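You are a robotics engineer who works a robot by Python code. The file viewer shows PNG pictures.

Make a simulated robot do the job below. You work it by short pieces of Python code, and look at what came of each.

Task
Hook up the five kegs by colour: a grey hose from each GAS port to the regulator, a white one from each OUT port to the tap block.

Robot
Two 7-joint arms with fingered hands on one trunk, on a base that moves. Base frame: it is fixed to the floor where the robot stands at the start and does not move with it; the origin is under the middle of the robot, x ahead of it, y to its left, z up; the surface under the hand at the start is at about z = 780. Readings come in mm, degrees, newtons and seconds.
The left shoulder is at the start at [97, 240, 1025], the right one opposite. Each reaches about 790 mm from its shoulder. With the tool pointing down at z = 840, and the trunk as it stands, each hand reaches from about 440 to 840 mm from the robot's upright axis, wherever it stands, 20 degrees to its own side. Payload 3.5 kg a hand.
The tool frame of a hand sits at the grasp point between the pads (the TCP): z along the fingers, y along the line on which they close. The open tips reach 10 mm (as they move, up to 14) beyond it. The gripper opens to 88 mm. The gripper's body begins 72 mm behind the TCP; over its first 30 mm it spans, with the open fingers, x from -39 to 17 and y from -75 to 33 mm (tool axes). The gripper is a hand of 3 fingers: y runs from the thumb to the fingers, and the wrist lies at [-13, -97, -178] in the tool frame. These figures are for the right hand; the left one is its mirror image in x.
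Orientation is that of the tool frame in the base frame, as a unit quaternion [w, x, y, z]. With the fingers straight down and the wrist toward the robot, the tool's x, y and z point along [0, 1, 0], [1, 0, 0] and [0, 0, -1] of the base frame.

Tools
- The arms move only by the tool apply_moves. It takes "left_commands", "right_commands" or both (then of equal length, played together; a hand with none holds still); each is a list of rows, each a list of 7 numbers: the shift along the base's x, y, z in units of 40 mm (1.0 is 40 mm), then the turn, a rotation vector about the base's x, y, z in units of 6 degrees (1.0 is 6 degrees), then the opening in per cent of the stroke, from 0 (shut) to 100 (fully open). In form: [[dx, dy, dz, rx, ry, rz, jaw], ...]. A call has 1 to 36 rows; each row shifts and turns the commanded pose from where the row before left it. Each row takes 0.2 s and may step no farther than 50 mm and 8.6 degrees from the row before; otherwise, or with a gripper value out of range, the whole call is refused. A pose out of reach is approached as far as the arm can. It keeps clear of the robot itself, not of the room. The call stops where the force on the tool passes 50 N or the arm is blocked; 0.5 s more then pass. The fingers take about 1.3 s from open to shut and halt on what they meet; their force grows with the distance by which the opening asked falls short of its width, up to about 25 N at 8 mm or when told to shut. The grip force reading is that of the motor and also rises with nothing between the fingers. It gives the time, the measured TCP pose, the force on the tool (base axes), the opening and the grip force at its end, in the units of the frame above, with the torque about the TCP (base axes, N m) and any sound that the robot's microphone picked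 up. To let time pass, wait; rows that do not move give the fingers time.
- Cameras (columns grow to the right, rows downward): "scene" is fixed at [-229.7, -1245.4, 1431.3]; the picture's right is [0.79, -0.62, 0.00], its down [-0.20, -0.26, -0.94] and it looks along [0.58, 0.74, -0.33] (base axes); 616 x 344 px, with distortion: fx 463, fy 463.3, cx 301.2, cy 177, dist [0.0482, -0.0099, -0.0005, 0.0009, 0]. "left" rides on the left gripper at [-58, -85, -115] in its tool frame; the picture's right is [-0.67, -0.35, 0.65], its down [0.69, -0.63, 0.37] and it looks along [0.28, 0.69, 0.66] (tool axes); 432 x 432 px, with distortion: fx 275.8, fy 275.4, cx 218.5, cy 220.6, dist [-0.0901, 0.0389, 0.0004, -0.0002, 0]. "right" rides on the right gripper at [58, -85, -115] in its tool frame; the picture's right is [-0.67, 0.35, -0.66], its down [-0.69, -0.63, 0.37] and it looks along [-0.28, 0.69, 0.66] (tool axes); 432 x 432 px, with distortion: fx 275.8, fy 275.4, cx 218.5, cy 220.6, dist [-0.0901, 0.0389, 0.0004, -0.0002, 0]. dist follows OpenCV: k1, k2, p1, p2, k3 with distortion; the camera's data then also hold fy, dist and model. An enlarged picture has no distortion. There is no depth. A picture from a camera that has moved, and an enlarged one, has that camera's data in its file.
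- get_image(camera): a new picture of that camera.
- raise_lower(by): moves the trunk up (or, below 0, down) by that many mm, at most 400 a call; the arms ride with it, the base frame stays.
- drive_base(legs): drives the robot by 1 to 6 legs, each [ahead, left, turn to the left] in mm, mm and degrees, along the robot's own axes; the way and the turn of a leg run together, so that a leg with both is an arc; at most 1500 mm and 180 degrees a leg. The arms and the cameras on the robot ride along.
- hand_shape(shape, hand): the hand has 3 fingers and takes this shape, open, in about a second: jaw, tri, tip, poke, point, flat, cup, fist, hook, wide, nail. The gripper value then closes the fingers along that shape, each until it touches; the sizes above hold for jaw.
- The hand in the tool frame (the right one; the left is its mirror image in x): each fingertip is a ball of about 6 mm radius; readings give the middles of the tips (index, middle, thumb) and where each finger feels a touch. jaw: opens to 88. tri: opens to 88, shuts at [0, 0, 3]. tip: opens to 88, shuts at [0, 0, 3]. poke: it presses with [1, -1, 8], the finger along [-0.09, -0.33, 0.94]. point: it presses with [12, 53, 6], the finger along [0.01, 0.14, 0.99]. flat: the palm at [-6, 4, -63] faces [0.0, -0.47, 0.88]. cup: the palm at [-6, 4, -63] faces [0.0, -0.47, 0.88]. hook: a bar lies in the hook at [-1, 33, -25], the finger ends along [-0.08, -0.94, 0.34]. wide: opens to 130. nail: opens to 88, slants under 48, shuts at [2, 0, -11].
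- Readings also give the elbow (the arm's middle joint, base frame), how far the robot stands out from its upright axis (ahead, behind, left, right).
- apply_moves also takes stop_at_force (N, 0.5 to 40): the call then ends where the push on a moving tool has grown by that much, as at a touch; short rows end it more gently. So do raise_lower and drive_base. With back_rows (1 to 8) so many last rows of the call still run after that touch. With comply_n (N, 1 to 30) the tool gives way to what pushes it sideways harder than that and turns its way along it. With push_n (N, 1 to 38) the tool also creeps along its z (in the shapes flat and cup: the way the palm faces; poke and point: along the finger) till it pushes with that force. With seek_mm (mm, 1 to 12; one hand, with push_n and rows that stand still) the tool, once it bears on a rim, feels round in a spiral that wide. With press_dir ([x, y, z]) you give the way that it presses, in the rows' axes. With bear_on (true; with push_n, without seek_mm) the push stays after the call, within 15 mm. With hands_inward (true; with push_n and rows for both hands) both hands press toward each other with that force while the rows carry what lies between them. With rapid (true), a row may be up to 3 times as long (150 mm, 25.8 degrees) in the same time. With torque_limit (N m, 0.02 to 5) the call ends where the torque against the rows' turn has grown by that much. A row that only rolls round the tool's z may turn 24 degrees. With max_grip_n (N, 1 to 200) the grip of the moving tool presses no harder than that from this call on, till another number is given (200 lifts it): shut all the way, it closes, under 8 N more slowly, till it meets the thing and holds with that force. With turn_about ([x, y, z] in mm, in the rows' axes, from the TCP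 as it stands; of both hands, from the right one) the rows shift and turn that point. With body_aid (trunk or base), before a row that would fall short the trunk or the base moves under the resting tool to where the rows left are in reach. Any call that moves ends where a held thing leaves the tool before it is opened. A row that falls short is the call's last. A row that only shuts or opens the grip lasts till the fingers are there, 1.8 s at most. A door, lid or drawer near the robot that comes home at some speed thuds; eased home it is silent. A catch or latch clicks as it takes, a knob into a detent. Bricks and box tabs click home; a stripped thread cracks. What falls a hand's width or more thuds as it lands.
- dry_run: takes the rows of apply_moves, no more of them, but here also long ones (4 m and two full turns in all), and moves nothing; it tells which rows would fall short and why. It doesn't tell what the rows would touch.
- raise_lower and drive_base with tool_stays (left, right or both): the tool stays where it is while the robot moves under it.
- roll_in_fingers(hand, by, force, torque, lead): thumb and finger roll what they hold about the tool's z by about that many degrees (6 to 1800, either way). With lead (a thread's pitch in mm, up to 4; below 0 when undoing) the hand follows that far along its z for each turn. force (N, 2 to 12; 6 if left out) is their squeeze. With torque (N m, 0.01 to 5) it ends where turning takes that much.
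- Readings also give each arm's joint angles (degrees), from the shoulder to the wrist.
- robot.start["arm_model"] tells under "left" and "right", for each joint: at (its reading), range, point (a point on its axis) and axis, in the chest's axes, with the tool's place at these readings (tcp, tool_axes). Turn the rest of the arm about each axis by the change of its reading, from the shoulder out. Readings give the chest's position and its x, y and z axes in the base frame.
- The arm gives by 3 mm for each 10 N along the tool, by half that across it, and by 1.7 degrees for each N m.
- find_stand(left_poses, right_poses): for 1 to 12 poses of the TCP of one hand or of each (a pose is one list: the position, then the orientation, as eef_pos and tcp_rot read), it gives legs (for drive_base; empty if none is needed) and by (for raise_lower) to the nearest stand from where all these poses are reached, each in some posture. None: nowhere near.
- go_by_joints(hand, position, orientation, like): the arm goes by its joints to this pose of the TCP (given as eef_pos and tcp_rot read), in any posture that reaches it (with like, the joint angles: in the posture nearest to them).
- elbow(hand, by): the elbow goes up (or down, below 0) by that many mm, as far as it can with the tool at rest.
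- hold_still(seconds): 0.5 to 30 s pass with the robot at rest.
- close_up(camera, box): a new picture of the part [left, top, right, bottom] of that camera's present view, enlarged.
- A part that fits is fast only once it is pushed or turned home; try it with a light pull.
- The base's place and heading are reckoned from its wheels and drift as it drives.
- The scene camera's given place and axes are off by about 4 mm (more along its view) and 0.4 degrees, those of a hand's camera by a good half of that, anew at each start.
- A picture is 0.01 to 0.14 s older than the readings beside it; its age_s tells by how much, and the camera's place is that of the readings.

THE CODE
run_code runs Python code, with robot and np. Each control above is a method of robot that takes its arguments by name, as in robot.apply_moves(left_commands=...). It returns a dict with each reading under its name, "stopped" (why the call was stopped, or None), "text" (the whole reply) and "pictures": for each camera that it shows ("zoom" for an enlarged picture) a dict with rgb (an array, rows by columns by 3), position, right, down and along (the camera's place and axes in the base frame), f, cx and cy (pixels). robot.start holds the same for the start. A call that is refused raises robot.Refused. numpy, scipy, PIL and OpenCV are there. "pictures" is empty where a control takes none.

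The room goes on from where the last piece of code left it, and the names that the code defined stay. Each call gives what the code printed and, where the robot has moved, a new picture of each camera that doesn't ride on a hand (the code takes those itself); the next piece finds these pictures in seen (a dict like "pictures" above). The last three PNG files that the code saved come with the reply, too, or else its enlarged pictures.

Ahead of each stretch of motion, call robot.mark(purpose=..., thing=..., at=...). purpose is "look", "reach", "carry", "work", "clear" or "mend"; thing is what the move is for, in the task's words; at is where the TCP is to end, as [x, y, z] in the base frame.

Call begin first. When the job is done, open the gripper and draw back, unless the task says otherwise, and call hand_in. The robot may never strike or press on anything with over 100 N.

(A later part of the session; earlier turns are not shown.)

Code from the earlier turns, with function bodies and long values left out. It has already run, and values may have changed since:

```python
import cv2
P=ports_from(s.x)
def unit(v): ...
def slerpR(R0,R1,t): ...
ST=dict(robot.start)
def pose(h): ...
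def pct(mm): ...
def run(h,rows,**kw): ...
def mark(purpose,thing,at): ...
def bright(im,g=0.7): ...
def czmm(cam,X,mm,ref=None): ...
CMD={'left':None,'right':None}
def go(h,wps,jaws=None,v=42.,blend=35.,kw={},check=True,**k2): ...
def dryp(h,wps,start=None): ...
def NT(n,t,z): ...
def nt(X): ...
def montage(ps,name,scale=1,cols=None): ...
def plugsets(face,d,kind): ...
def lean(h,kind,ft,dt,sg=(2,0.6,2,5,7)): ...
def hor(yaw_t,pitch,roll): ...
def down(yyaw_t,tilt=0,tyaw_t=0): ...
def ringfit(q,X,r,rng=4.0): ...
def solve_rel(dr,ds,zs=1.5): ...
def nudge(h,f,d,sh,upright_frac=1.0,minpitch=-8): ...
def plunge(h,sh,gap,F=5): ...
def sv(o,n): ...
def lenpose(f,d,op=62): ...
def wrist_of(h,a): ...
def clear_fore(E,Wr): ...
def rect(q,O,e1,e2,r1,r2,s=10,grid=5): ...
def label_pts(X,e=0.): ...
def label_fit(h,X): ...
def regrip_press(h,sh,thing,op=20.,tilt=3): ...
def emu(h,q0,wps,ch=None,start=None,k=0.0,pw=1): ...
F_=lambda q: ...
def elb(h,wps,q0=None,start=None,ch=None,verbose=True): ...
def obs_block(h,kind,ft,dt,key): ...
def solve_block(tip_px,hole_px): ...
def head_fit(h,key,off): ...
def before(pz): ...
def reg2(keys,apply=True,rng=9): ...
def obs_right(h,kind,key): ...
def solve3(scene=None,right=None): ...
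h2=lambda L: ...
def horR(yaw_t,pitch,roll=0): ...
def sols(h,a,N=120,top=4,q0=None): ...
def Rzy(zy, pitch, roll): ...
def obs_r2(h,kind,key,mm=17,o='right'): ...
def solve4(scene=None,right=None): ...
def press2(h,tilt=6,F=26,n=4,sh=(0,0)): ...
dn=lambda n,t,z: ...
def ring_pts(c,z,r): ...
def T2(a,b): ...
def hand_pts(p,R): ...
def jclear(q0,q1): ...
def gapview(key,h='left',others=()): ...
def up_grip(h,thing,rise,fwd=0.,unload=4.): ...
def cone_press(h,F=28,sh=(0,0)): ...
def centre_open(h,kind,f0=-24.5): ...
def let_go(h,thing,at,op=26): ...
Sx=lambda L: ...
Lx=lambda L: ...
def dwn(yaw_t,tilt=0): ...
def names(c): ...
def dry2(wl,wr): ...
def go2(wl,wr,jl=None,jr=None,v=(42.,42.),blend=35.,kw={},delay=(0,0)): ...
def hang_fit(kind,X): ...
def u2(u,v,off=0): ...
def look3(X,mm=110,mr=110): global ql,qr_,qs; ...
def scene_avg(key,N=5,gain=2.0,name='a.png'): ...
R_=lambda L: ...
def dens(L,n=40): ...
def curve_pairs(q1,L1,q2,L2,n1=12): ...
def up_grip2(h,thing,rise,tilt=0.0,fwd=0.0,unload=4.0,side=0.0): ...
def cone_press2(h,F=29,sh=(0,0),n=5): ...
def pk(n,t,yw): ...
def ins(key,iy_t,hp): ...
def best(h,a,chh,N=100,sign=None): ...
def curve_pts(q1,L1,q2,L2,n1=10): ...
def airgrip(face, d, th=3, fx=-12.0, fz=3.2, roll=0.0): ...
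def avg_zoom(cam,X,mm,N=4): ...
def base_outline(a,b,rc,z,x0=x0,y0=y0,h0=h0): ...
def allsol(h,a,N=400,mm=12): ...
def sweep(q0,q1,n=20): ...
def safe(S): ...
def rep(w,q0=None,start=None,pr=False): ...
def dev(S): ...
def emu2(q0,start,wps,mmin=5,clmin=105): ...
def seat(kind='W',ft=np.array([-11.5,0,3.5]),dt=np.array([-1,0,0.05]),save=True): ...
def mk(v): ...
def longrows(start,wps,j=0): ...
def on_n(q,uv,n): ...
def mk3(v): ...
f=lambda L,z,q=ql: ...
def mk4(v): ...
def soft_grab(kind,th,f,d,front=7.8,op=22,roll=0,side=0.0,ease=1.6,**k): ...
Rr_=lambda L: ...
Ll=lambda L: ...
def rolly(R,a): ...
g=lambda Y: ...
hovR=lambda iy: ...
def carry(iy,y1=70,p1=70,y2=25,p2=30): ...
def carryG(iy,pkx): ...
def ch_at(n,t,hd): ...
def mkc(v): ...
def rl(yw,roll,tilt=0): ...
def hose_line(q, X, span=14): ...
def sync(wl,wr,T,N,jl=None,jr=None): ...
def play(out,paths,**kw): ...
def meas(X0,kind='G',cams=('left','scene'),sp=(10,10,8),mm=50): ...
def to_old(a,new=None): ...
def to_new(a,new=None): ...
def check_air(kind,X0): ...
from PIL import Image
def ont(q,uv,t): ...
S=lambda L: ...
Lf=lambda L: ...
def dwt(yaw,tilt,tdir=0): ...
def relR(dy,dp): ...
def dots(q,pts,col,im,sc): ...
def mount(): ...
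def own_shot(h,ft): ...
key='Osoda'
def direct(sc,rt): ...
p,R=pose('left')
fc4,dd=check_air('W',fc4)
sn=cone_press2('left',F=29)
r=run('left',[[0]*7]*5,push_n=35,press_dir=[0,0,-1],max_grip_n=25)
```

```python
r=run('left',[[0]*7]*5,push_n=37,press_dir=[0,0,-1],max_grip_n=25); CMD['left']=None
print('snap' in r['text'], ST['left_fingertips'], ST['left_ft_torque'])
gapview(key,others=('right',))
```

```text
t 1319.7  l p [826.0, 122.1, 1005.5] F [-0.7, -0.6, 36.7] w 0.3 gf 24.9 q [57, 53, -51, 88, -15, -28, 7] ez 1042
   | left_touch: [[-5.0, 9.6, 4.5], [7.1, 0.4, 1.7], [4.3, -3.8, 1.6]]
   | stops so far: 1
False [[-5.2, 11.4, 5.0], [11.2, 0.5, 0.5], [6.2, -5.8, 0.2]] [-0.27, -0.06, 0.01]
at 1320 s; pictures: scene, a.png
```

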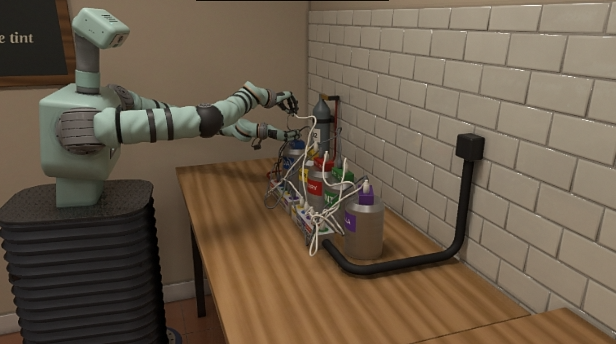

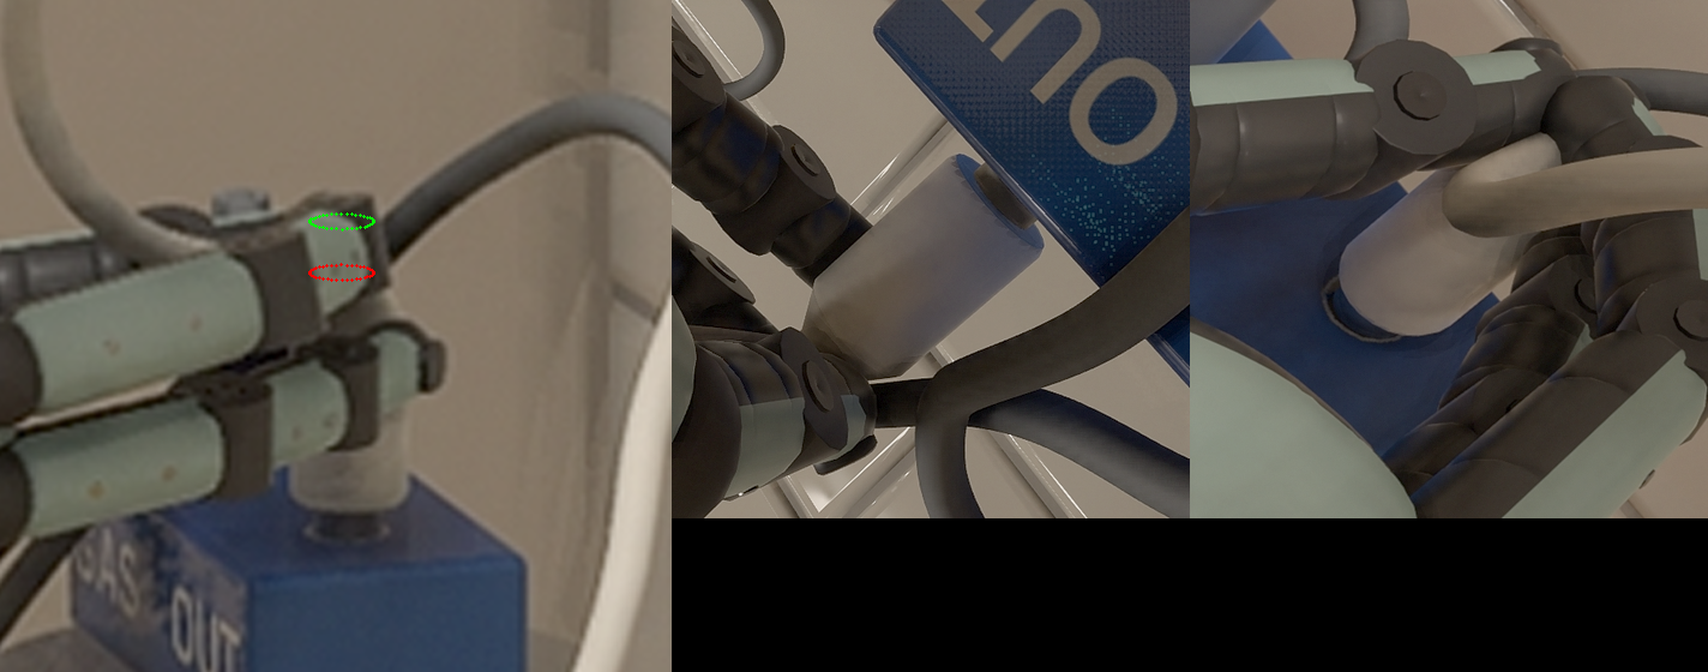

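```python
p,R=pose('left'); sh=-unit(np.r_[R[:2,1],0])*2.1
r=run('left',[[sh[0]/120,sh[1]/120,0,0,0,0,0]]*3+[[0]*7]*3,push_n=35,press_dir=[0,0,-1],max_grip_n=25); CMD['left']=None
print('snap' in r['text'], ST['left_fingertips'], ST['left_ft_torque'])
gapview(key,others=('right',))
```

```text
t 1321.4  l p [827.0, 122.3, 1000.2] F [-0.2, -1.1, 34.0] w 0.3 gf 25.1 q [56, 52, -50, 88, -16, -28, 7] ez 1035
   | left_touch: [[-5.0, 9.1, 4.1], [7.3, 0.6, 0.8], [5.0, -3.6, 2.0]]
   | heard: snap
   | stops so far: 1
True [[-5.2, 11.4, 5.0], [11.2, 0.5, 0.5], [6.2, -5.8, 0.2]] [-0.25, -0.06, 0.02]
at 1321 s; pictures: scene, a.png
```

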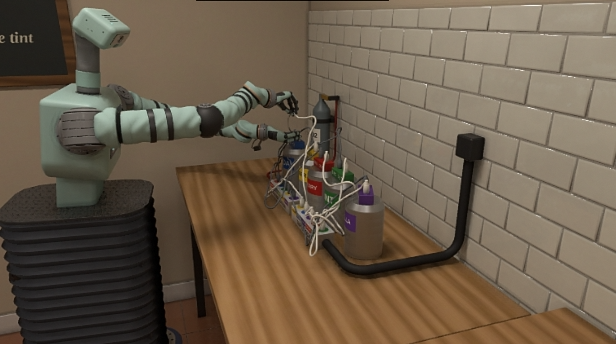

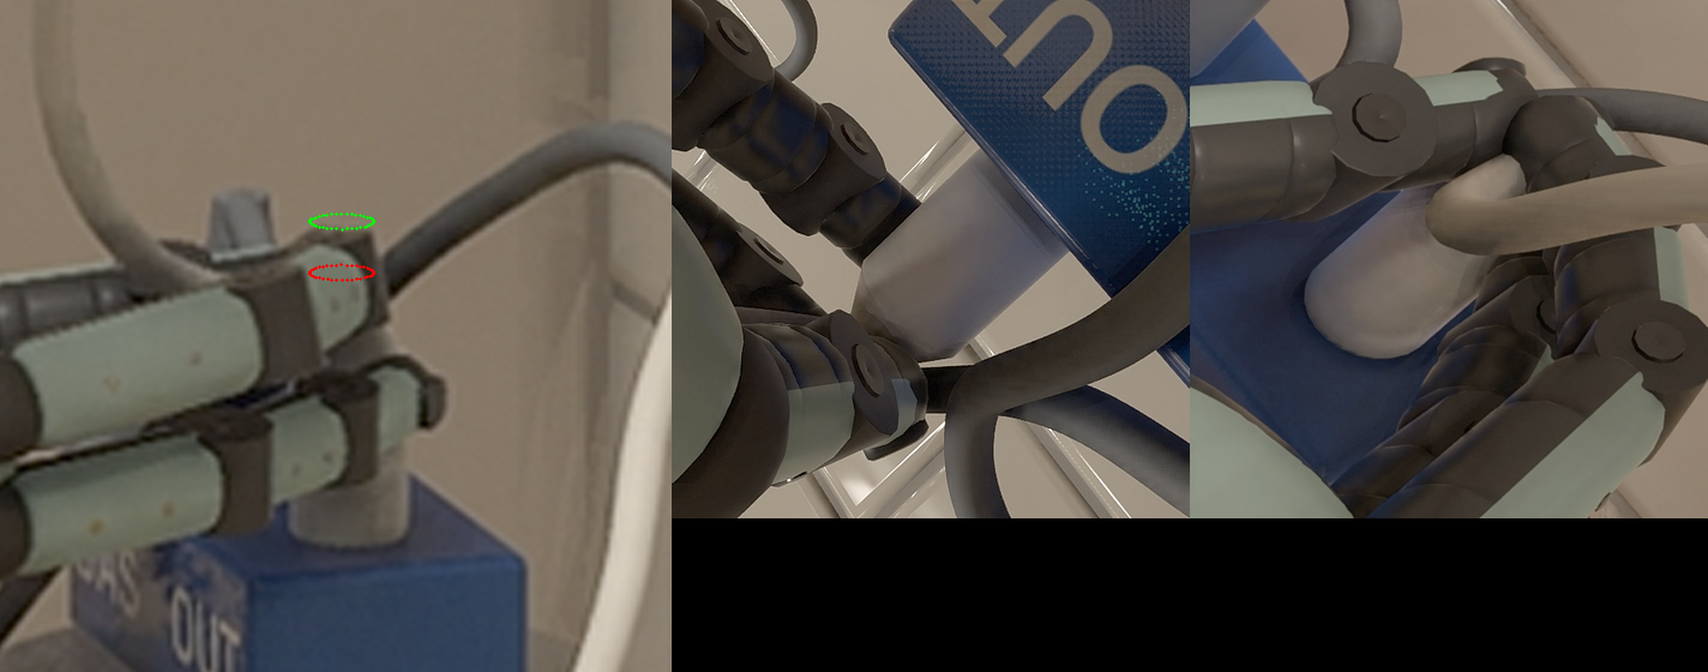

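```python
p,R=pose('left'); bz=-unit(np.r_[R[:2,2],0]); ry=unit(np.r_[R[:2,1],0])
mark('clear','white soda plug',p+bz*80+[0,0,14])
run('left',[[0,0,5/40,0,0,0,pct(8)],[*(ry[:2]*1.5/40).tolist(),6/40,0,0,0,pct(16)],[*(ry[:2]*1.0/40).tolist(),6/40,0,0,0,pct(19)],[0,0,3/40,0,0,0,pct(19)]]); CMD['left']=None
print(pose('left')[0]-P[key])
r=run('left',[[*(bz[:2]*16/40).tolist(),0,0,0,0,pct(19)]]*2+[[*(bz[:2]*16/40).tolist(),0,0,0,0,pct(24)]]*3,stop_at_force=3); CMD['left']=None
look3(NT(700,300,1020),170,110)
```

```text
t 1322.7  l p [827.6, 121.7, 1006.0] F [-1.6, -1.8, -0.3] w 22.7 gf 0.0 q [58, 54, -52, 90, -11, -30, 6] ez 1050
   | stops so far: 1
[ 1.01 -1.15 31.42]
t 1326.4  l p [751.2, 129.6, 1003.5] F [0.3, -0.7, 0.6] w 21.9 gf 0.1 q [51, 58, -50, 109, -6, -45, 6] ez 1036
   | stops so far: 1
at 1326 s; pictures: scene, a.png, b.png
```

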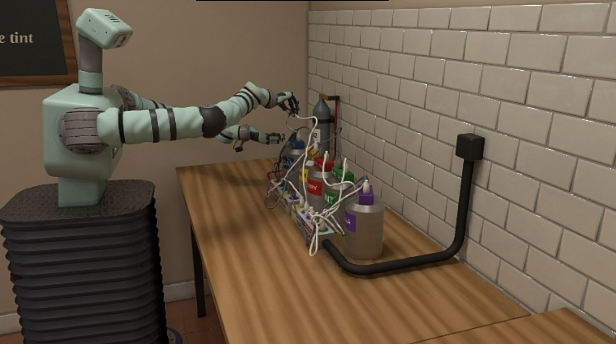

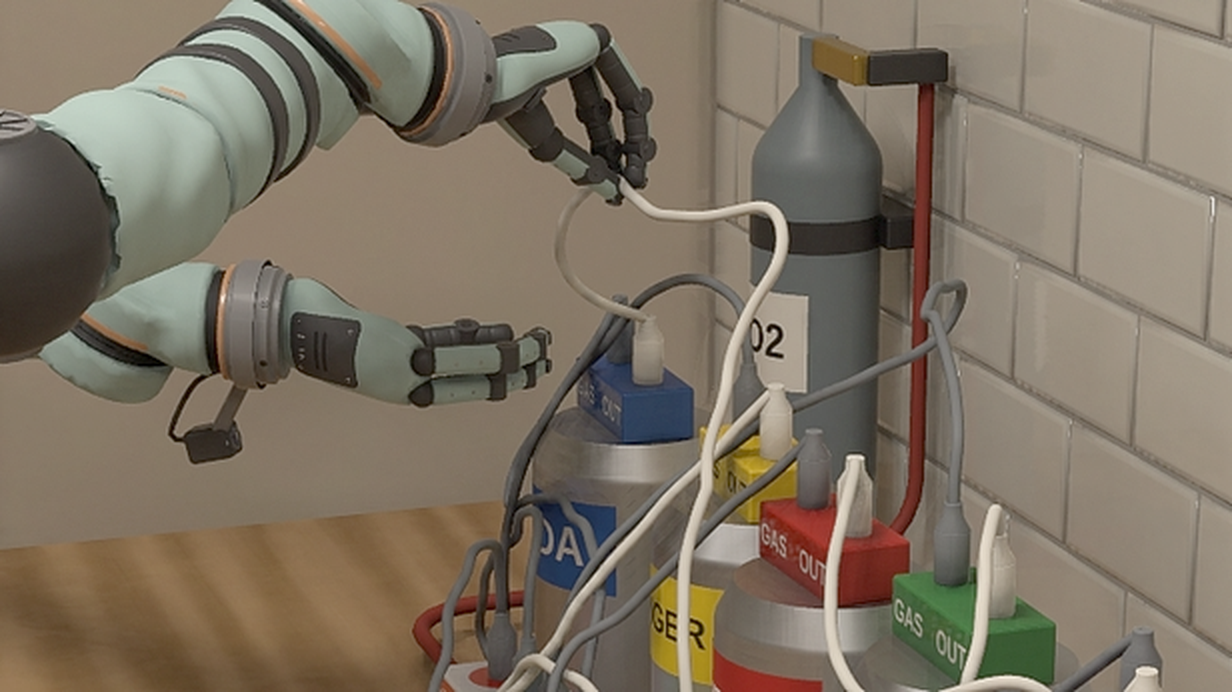

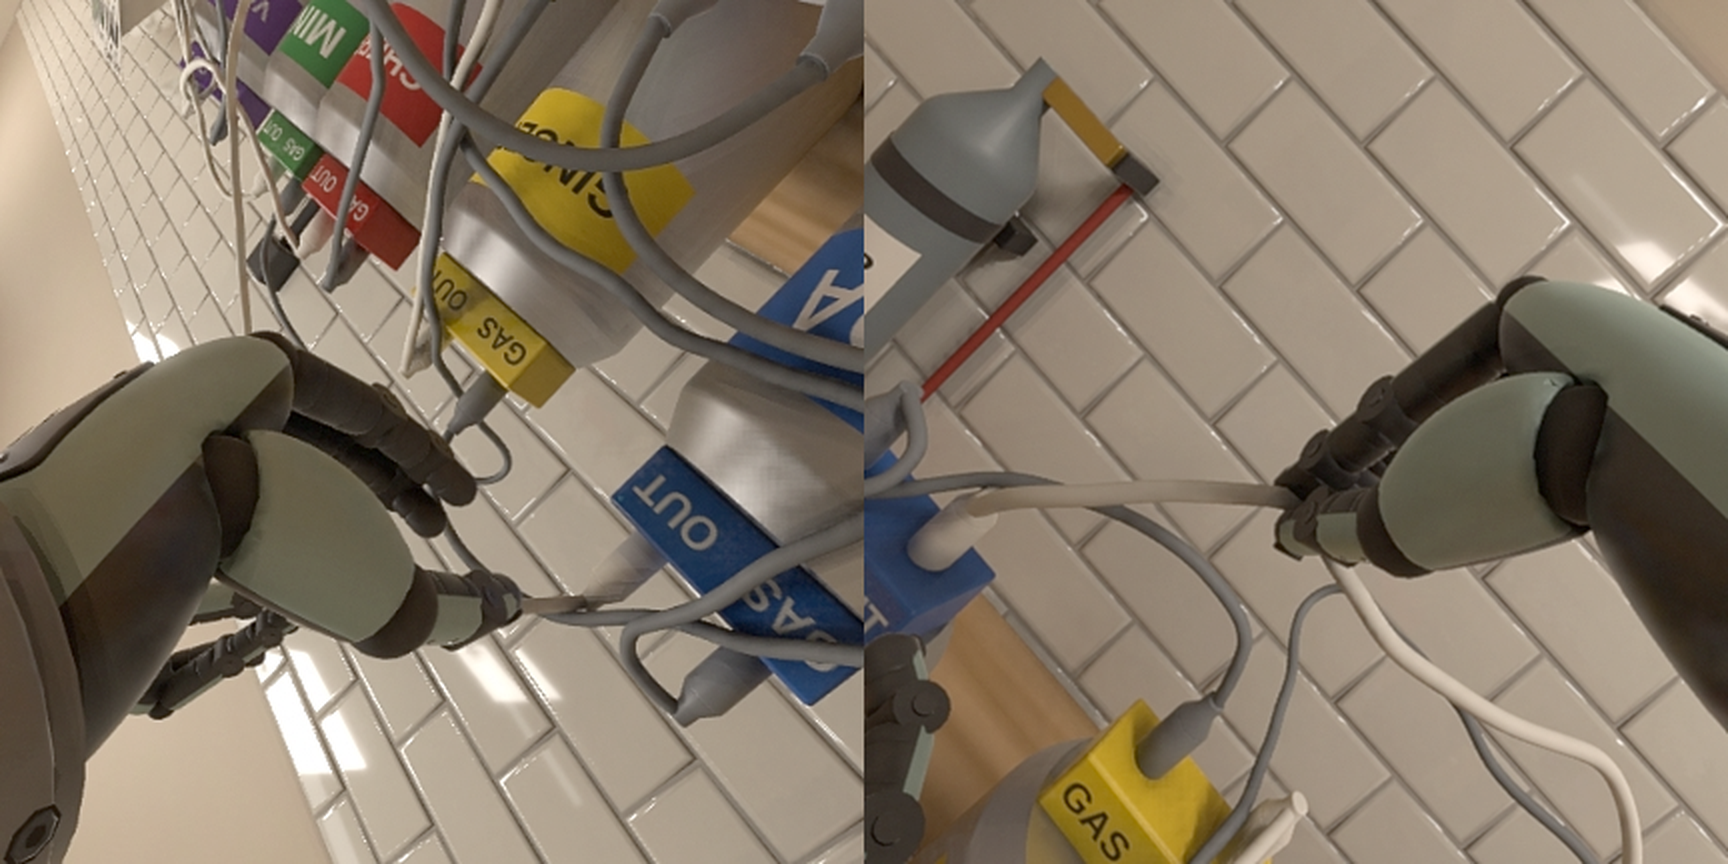

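```python
pl,Rl_=pose('left'); pr,Rr=pose('right')
Lp=(NT(520,440,1060),hor(-8,8,0)); Lm=(NT(580,375,1025),hor(3,4,0))
Rf=dwn(18,14); Rm_=(NT(680,292,1065),slerpR(Rr,Rf,0.45)); Re=(NT(655,288,1000),Rf)
print(emu2(ST['left_joint angles'],(pl,Rl_),[Lm,Lp],mmin=0,clmin=0)[:3]); elb('right',[Rm_,Re])
out,paths=sync([Lm,Lp],[Rm_,Re],[0,0.45,1],14,jl=[pct(40),pct(50)])
for a,b in list(zip(paths['left'],paths['right']))[::2]:
    print(nt(a[0]).round(),nt(b[0]).round(),np.linalg.norm(P['Osoda']+[0,0,35]-b[0]).round(),np.linalg.norm(b[0]-P['Tsoda']-[0,0,35]).round())
t_=robot.dry_run(left_commands=out['left'],right_commands=out['right'])['text']; print(t_[:100])
if 'every row is in reach' in t_:
    mark('carry','white soda hose',Re[0])
    r=play(out,paths)
    look3(NT(680,260,980),200,150)
```

```text
(np.float64(9.262705646012506), 250.71217440176497, np.float64(17.62355590555938))
  end [ 90.  14. -60.  64.  61. -70.  65.] elbow [ 349.   11. 1115.] min clear 336 min ez 1115 err 0.0 margin 37
  end [ 93.  16. -65.  64.  64. -67.  67.] elbow [ 351.    8. 1131.] min clear 351 min ez 1131 err 0.0 margin 39
  end [ 94.  16. -67.  64.  64. -66.  68.] elbow [ 352.    8. 1135.] min clear 356 min ez 1135 err 0.0 margin 39
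  end [ 95.  17. -69.  64.  65. -65.  69.] elbow [ 352.    7. 1140.] min clear 360 min ez 1140 err 0.0 margin 40
left max step 23.0 2.7
right max step 15.0 3.0
[ 671.  362. 1004.] [ 705.  305. 1102.] 125.0 365.0
[ 660.  363. 1006.] [ 702.  303. 1098.] 125.0 361.0
[ 634.  364. 1011.] [ 695.  299. 1089.] 124.0 351.0
[ 592.  371. 1021.] [ 684.  294. 1072.] 123.0 334.0
[ 556.  391. 1035.] [ 672.  290. 1047.] 122.0 315.0
[ 535.  416. 1049.] [ 662.  288. 1022.] 124.0 300.0
[ 524.  433. 1057.] [ 657.  288. 1006.] 127.0 292.0
[ 520.  440. 1060.] [ 655.  288. 1000.] 129.0 289.0
every row is in reach
left fingertips at the last pose, as now bent (base frame): [[625.0, 234.0, 10
t 1329.7  l p [630.3, 253.6, 1059.8] F [-0.9, -0.2, 0.2] w 49.0 gf 0.0 q [5, 94, -7, 136, -23, -13, 30] ez 1153
t 1329.7  r p [714.4, 63.0, 1000.2] F [0.5, 1.6, -0.4] w 0.0 gf 15.8 q [95, 16, -67, 64, 65, -65, 68] ez 1140
   | stops so far: 1
at 1330 s; pictures: scene, a.png, b.png
```

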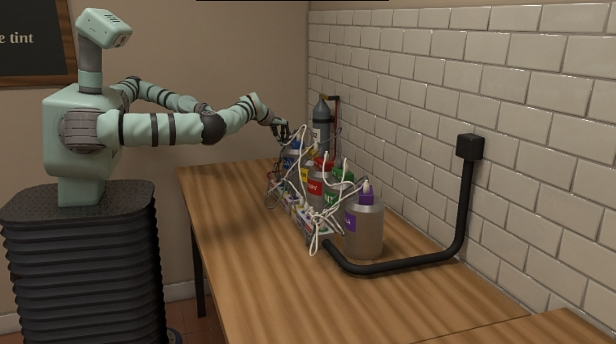

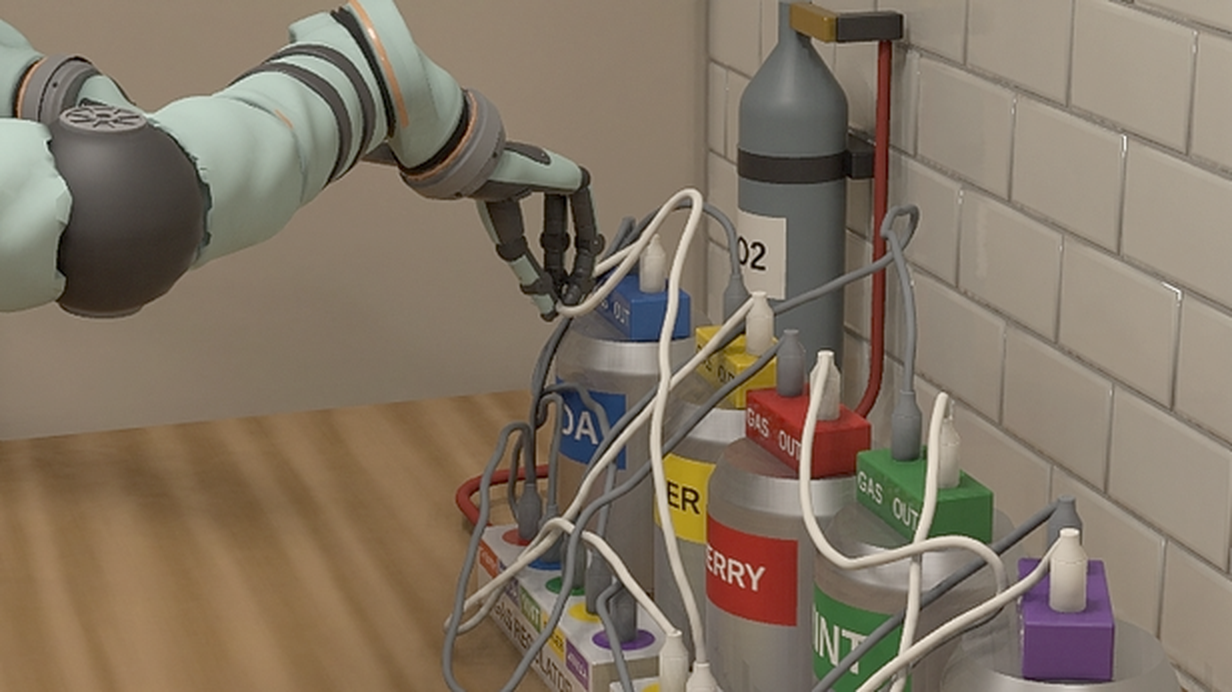

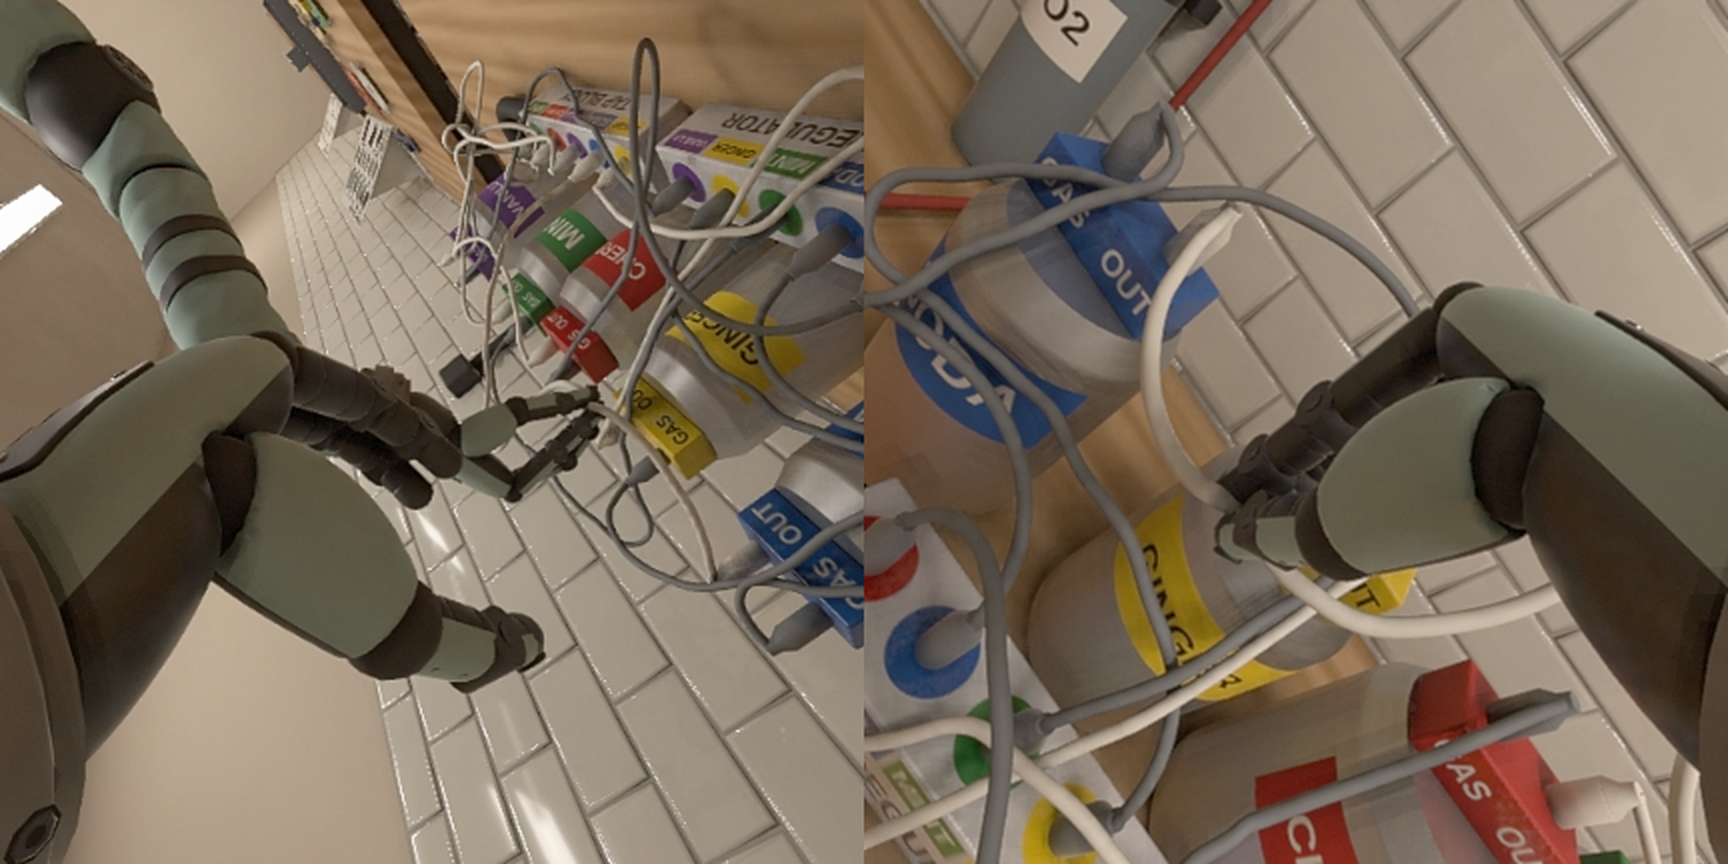

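```python
pr,Rr=pose('right'); d_=-Rr[:,2]*75-Rr[:,1]*8
mark('clear','white soda hose',pr+d_)
rows=[[0,0,0,0,0,0,pct(18)],[*(d_*0.05/40).tolist(),0,0,0,pct(32)],[*(d_*0.1/40).tolist(),0,0,0,pct(42)]]+[[*(d_*0.17/40).tolist(),0,0,0,pct(46)]]*5
r=run('right',rows,stop_at_force=3); CMD['right']=None
look3(NT(680,260,980),200,150)
```

```text
t 1334.0  r p [688.7, 65.1, 1070.8] F [-0.1, 0.7, 0.5] w 45.1 gf 0.0 q [100, 22, -65, 73, 73, -75, 72] ez 1180
   | stops so far: 1
at 1335 s; pictures: scene, a.png, b.png
```

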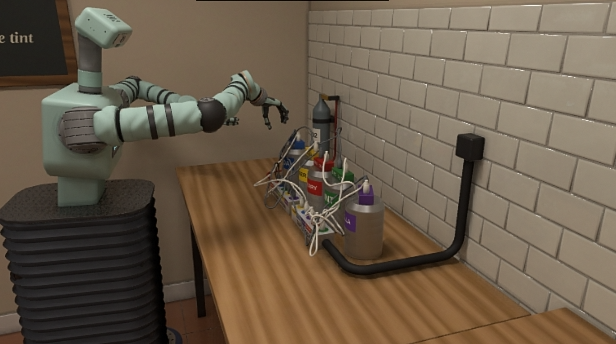

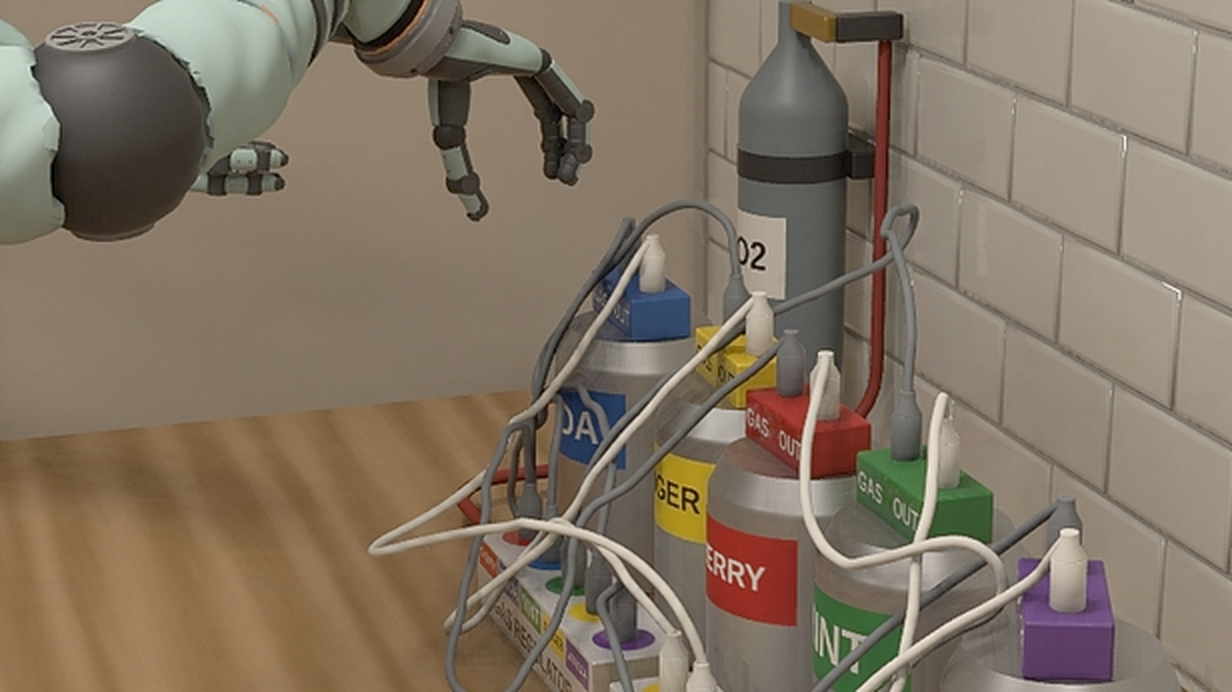

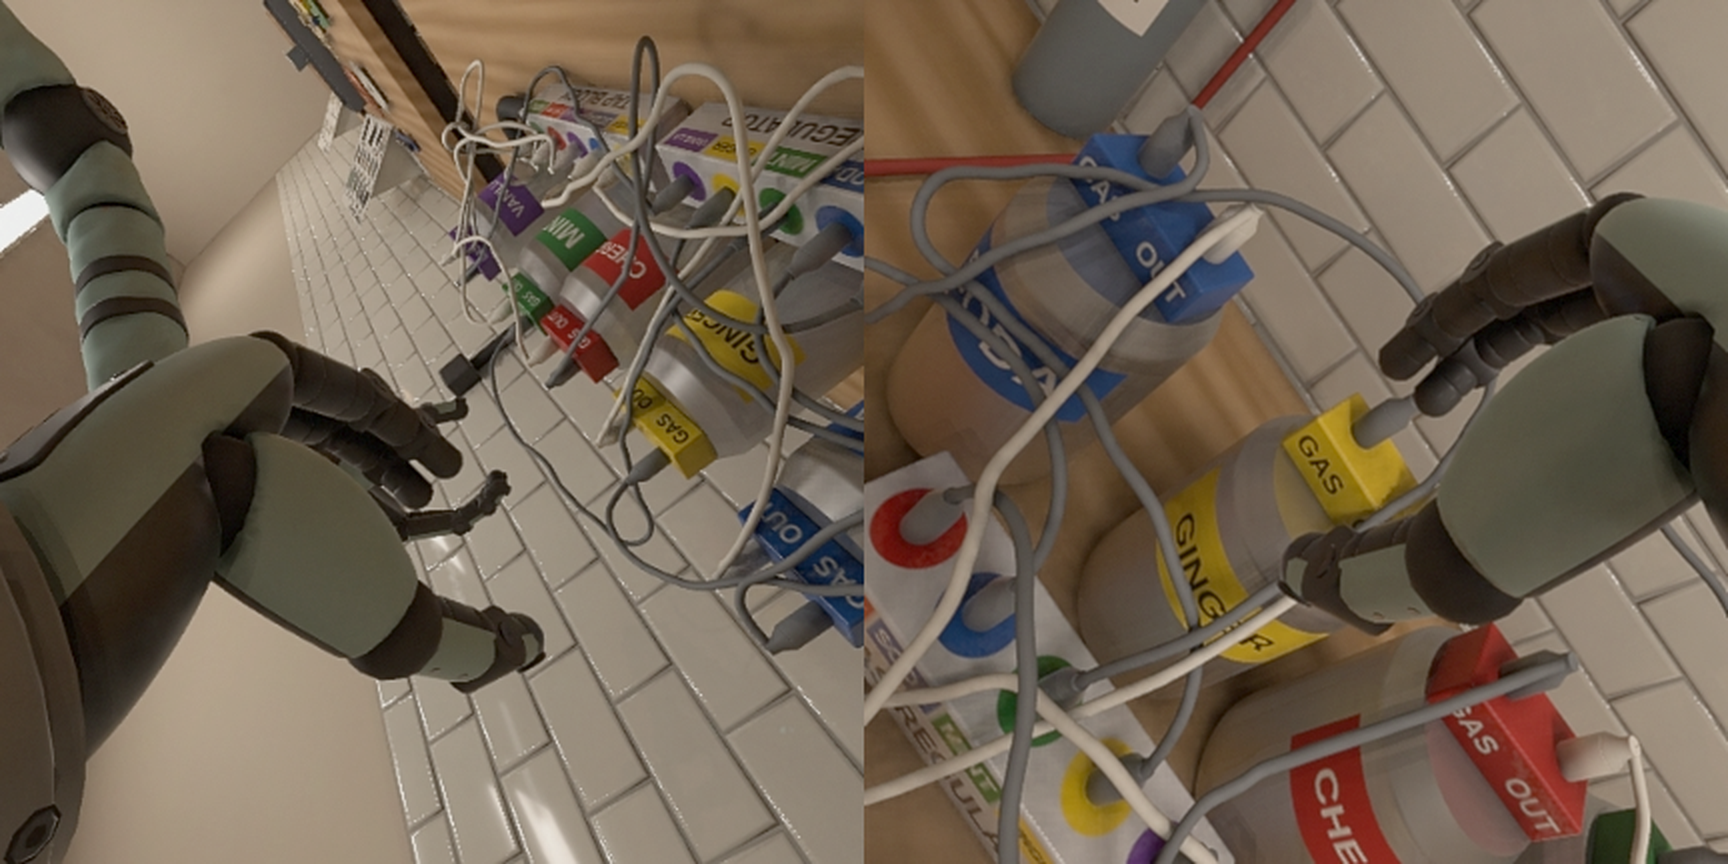

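```python
ims=[]
for k in ['Rcherry','Rsoda','Rmint','Rginger','Gsoda','Osoda','Gginger','Gcherry']:
    try:
        q_=czmm('right',P[k]+[0,0,14],34); im=np.array(bright(q_['rgb'])); im=cv2.resize(im,(400,400)); cv2.putText(im,k,(5,25),0,0.8,(255,255,0),2); ims.append(im)
    except Exception as e: print(k,e)
montage(ims,'a.png',1,cols=4)
ims=[]
for k in ['Rsoda','Rmint','Rginger','Rvanilla','Tginger','Tvanilla','Oginger','Gginger']:
    try:
        q_=czmm('left',P[k]+[0,0,14],40); im=np.array(bright(q_['rgb']))[::-1,::-1].copy(); im=cv2.resize(im,(400,400)); cv2.putText(im,k,(5,25),0,0.8,(255,255,0),2); ims.append(im)
    except Exception as e: print(k,e)
montage(ims,'b.png',1,cols=4)
```

```text
at 1335 s; pictures: a.png, b.png
```

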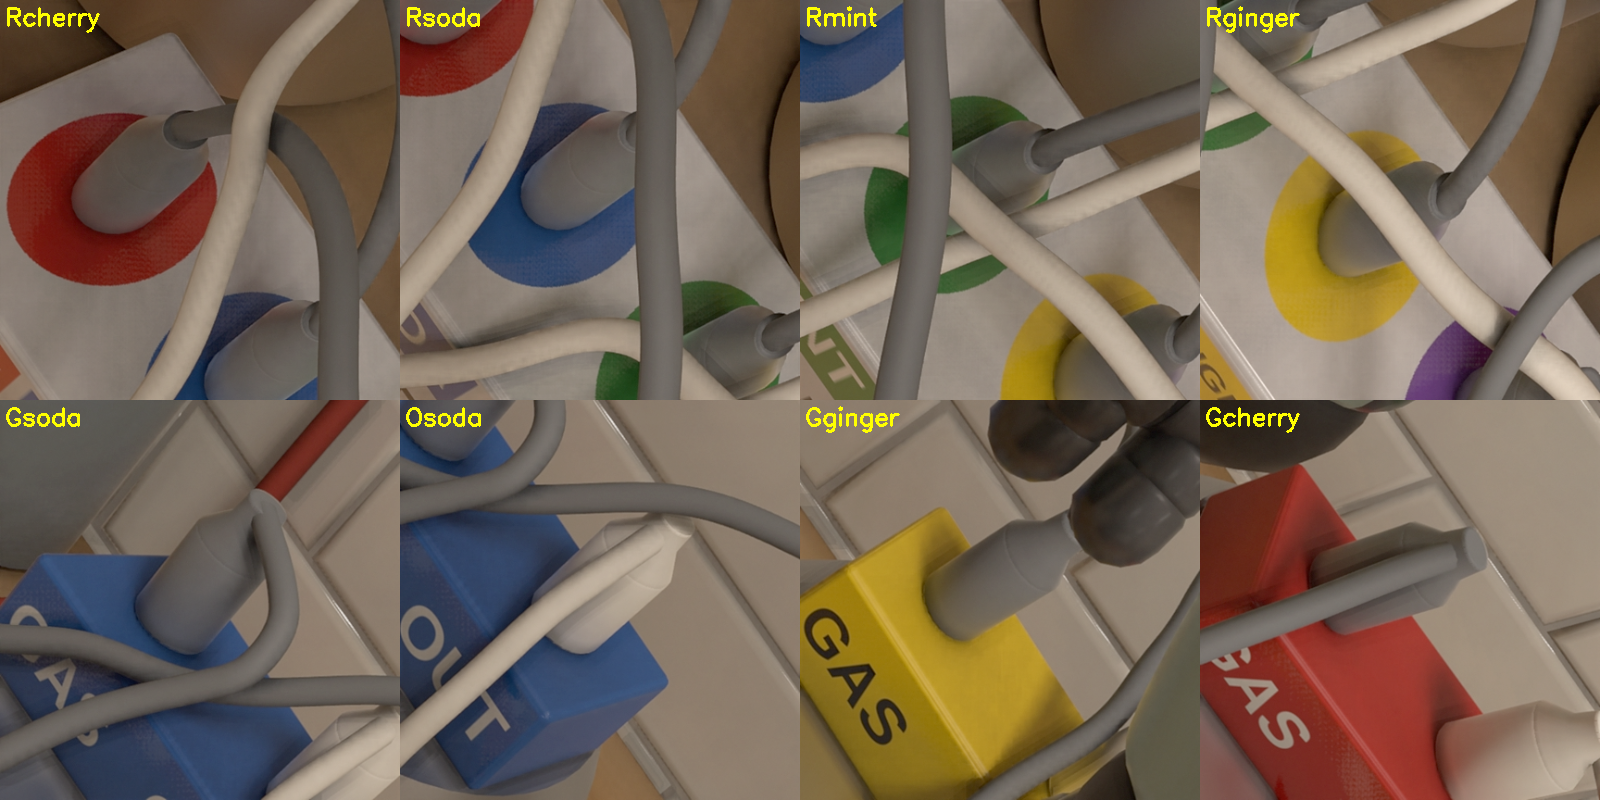

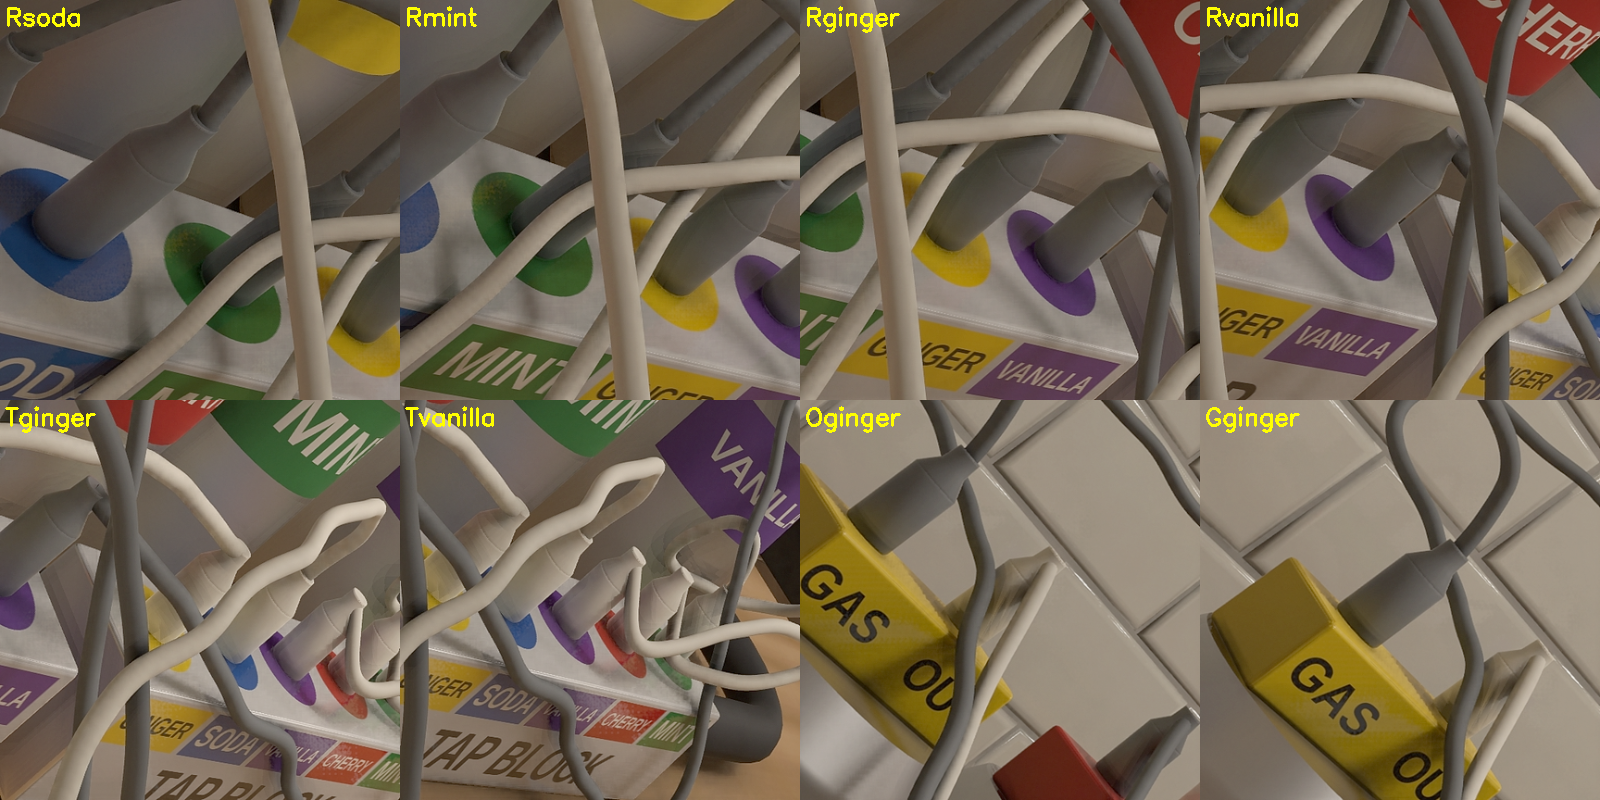

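```python
pr,Rr=pose('right')
Rk_=dwn(12,14); k1=(NT(560,170,1100),slerpR(Rr,Rk_,0.4)); k2=(NT(490,-110,1090),Rk_)
elb('right',[k1,k2]); 
if dryp('right',[k1,k2]):
    mark('clear','white soda hose',k2[0])
    go('right',[k1,k2],jaws=[pct(55),pct(60)],v=40,blend=60)
    look3(NT(700,60,900),330,260)
```

```text
end [ 57.  89. -31. 114.  96. -64.  45.] elbow [ 112. -285. 1178.] min clear 384 min ez 1161 err 0.0 margin 27
  end [ 64.  92. -41. 115.  96. -59.  44.] elbow [ 107. -284. 1198.] min clear 400 min ez 1179 err 0.0 margin 27
  end [ 69.  94. -47. 115.  96. -56.  44.] elbow [ 105. -283. 1208.] min clear 401 min ez 1181 err 0.0 margin 27
  end [ 71.  94. -49. 115.  96. -55.  44.] elbow [ 104. -282. 1211.] min clear 401 min ez 1181 err 0.0 margin 27
v 42 11 every row is in reach
right fingertips at the last pose, as now bent (base frame): [[458.0, -259.0, 1095.0], [456.0, -273.0, 1094.0], [400.0, -258.0, 1081.0]]
t 1337.7  r p [428.0, -262.1, 1090.8] F [0.9, 0.5, 0.0] w 60.1 gf 0.1 q [72, 96, -50, 116, 98, -56, 43] ez 1212
   | stops so far: 1
   err [-1.3 -1.6  0.8] ang 0.41 rows 13
at 1338 s; pictures: scene, a.png, b.png
```

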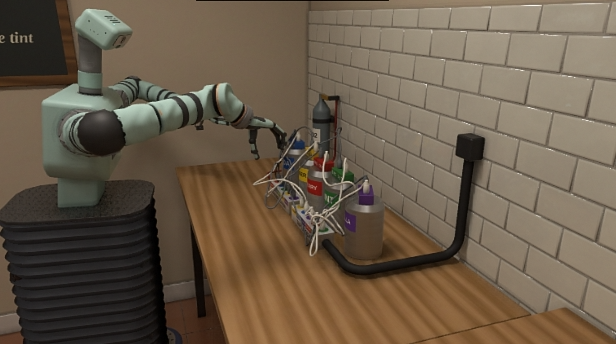

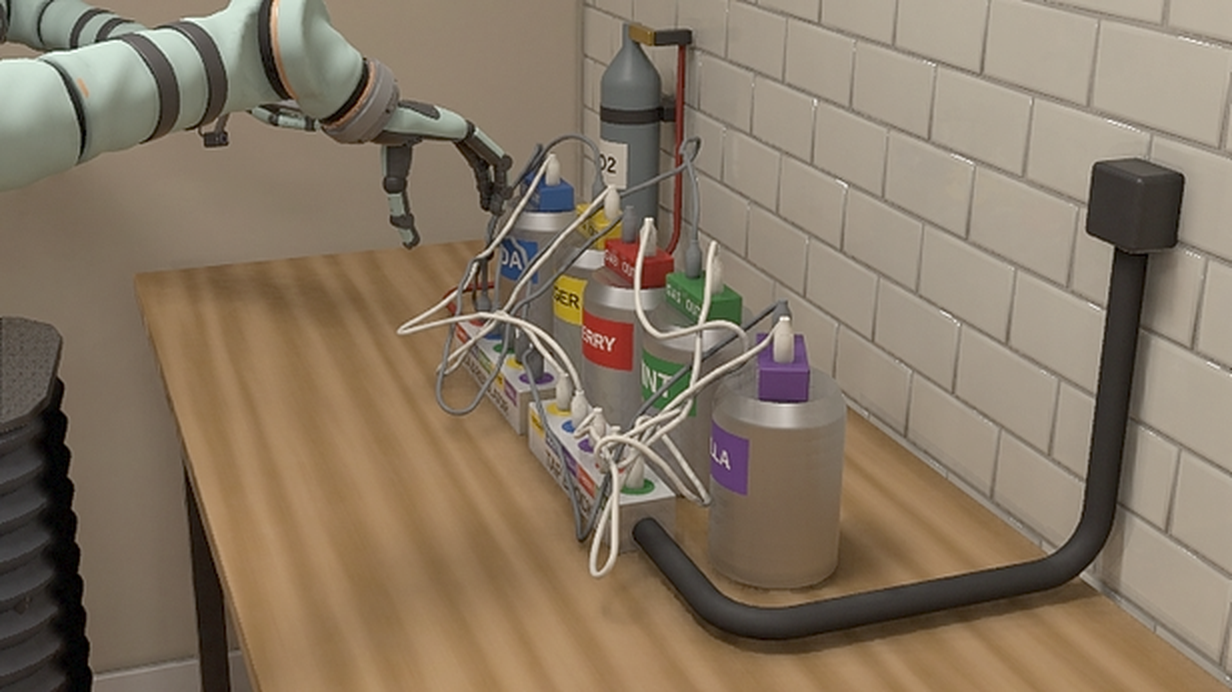

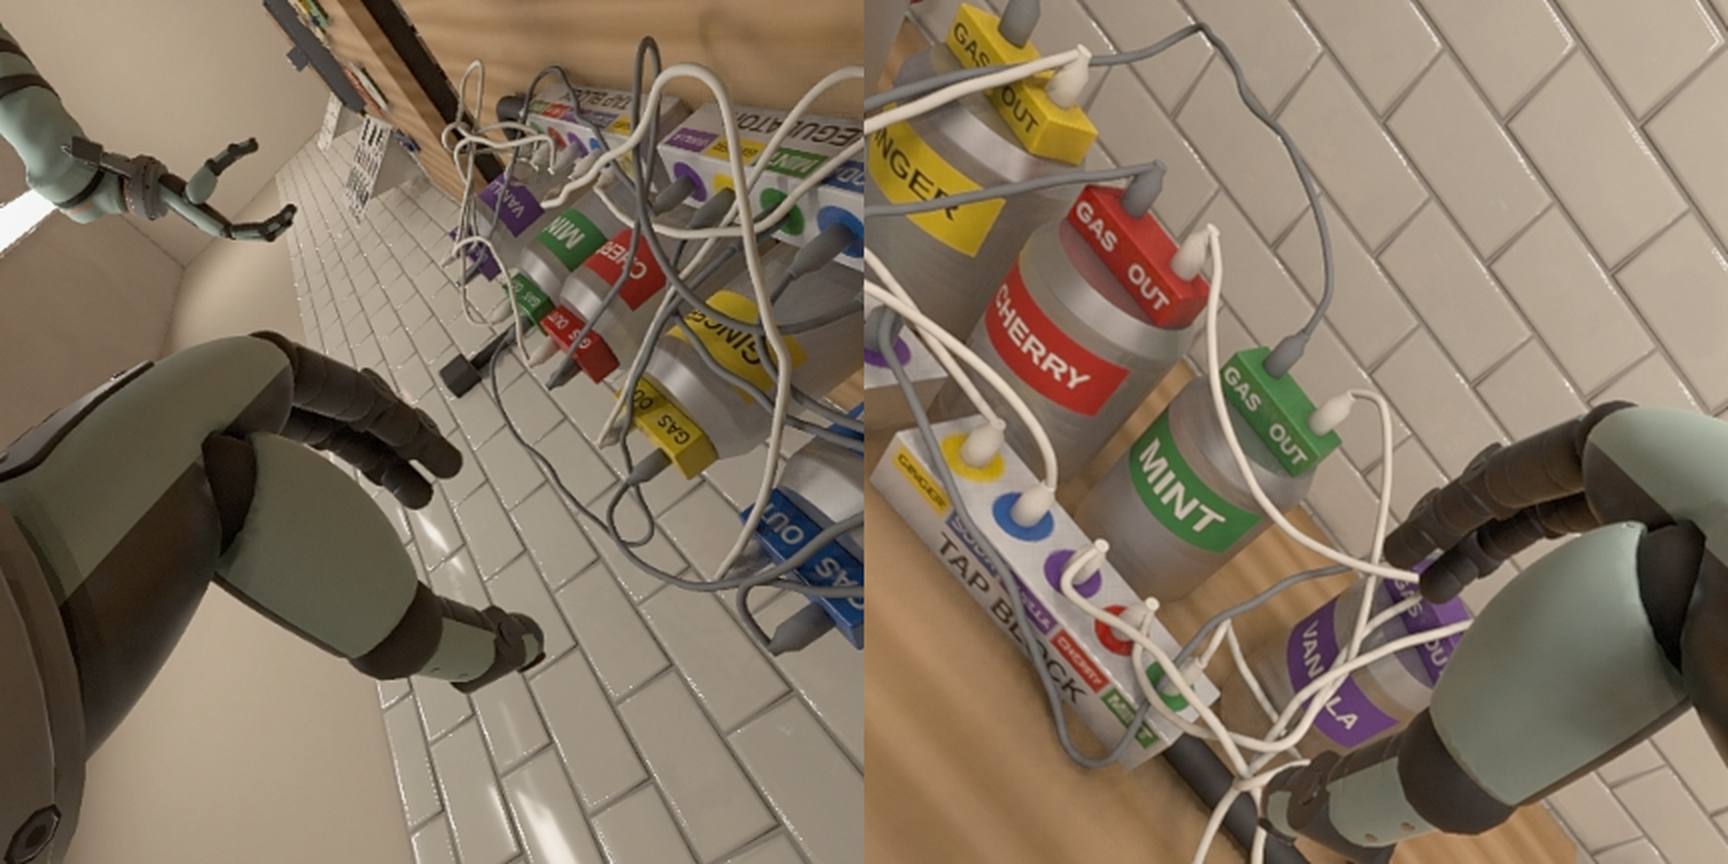

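```python
ims=[]
for k in ['Tginger','Tsoda','Tvanilla','Tcherry','Tmint','Oginger','Ocherry','Gmint']:
    q_=czmm('right',P[k]+[0,0,12],32); im=np.array(bright(q_['rgb'])); im=cv2.resize(im,(400,400)); cv2.putText(im,k,(5,25),0,0.8,(255,255,0),2); ims.append(im)
montage(ims,'a.png',1,cols=4)
qv=czmm('scene',(P['Gvanilla']+P['Omint'])/2+[0,0,15],55)
Image.fromarray(bright(qv['rgb'])).resize((1232,692),Image.LANCZOS).save('b.png')
now=robot.get_image(camera='scene')['pictures']['scene']['rgb']; st=np.array(robot.start['pictures']['scene']['rgb'])
cr=lambda a:np.array(Image.fromarray(np.asarray(a,np.uint8)[110:280,250:410]).resize((800,850),Image.LANCZOS))
Image.fromarray(np.hstack([cr(st),cr(now)])).save('c.png')
```

```text
at 1338 s; pictures: a.png, b.png, c.png
```

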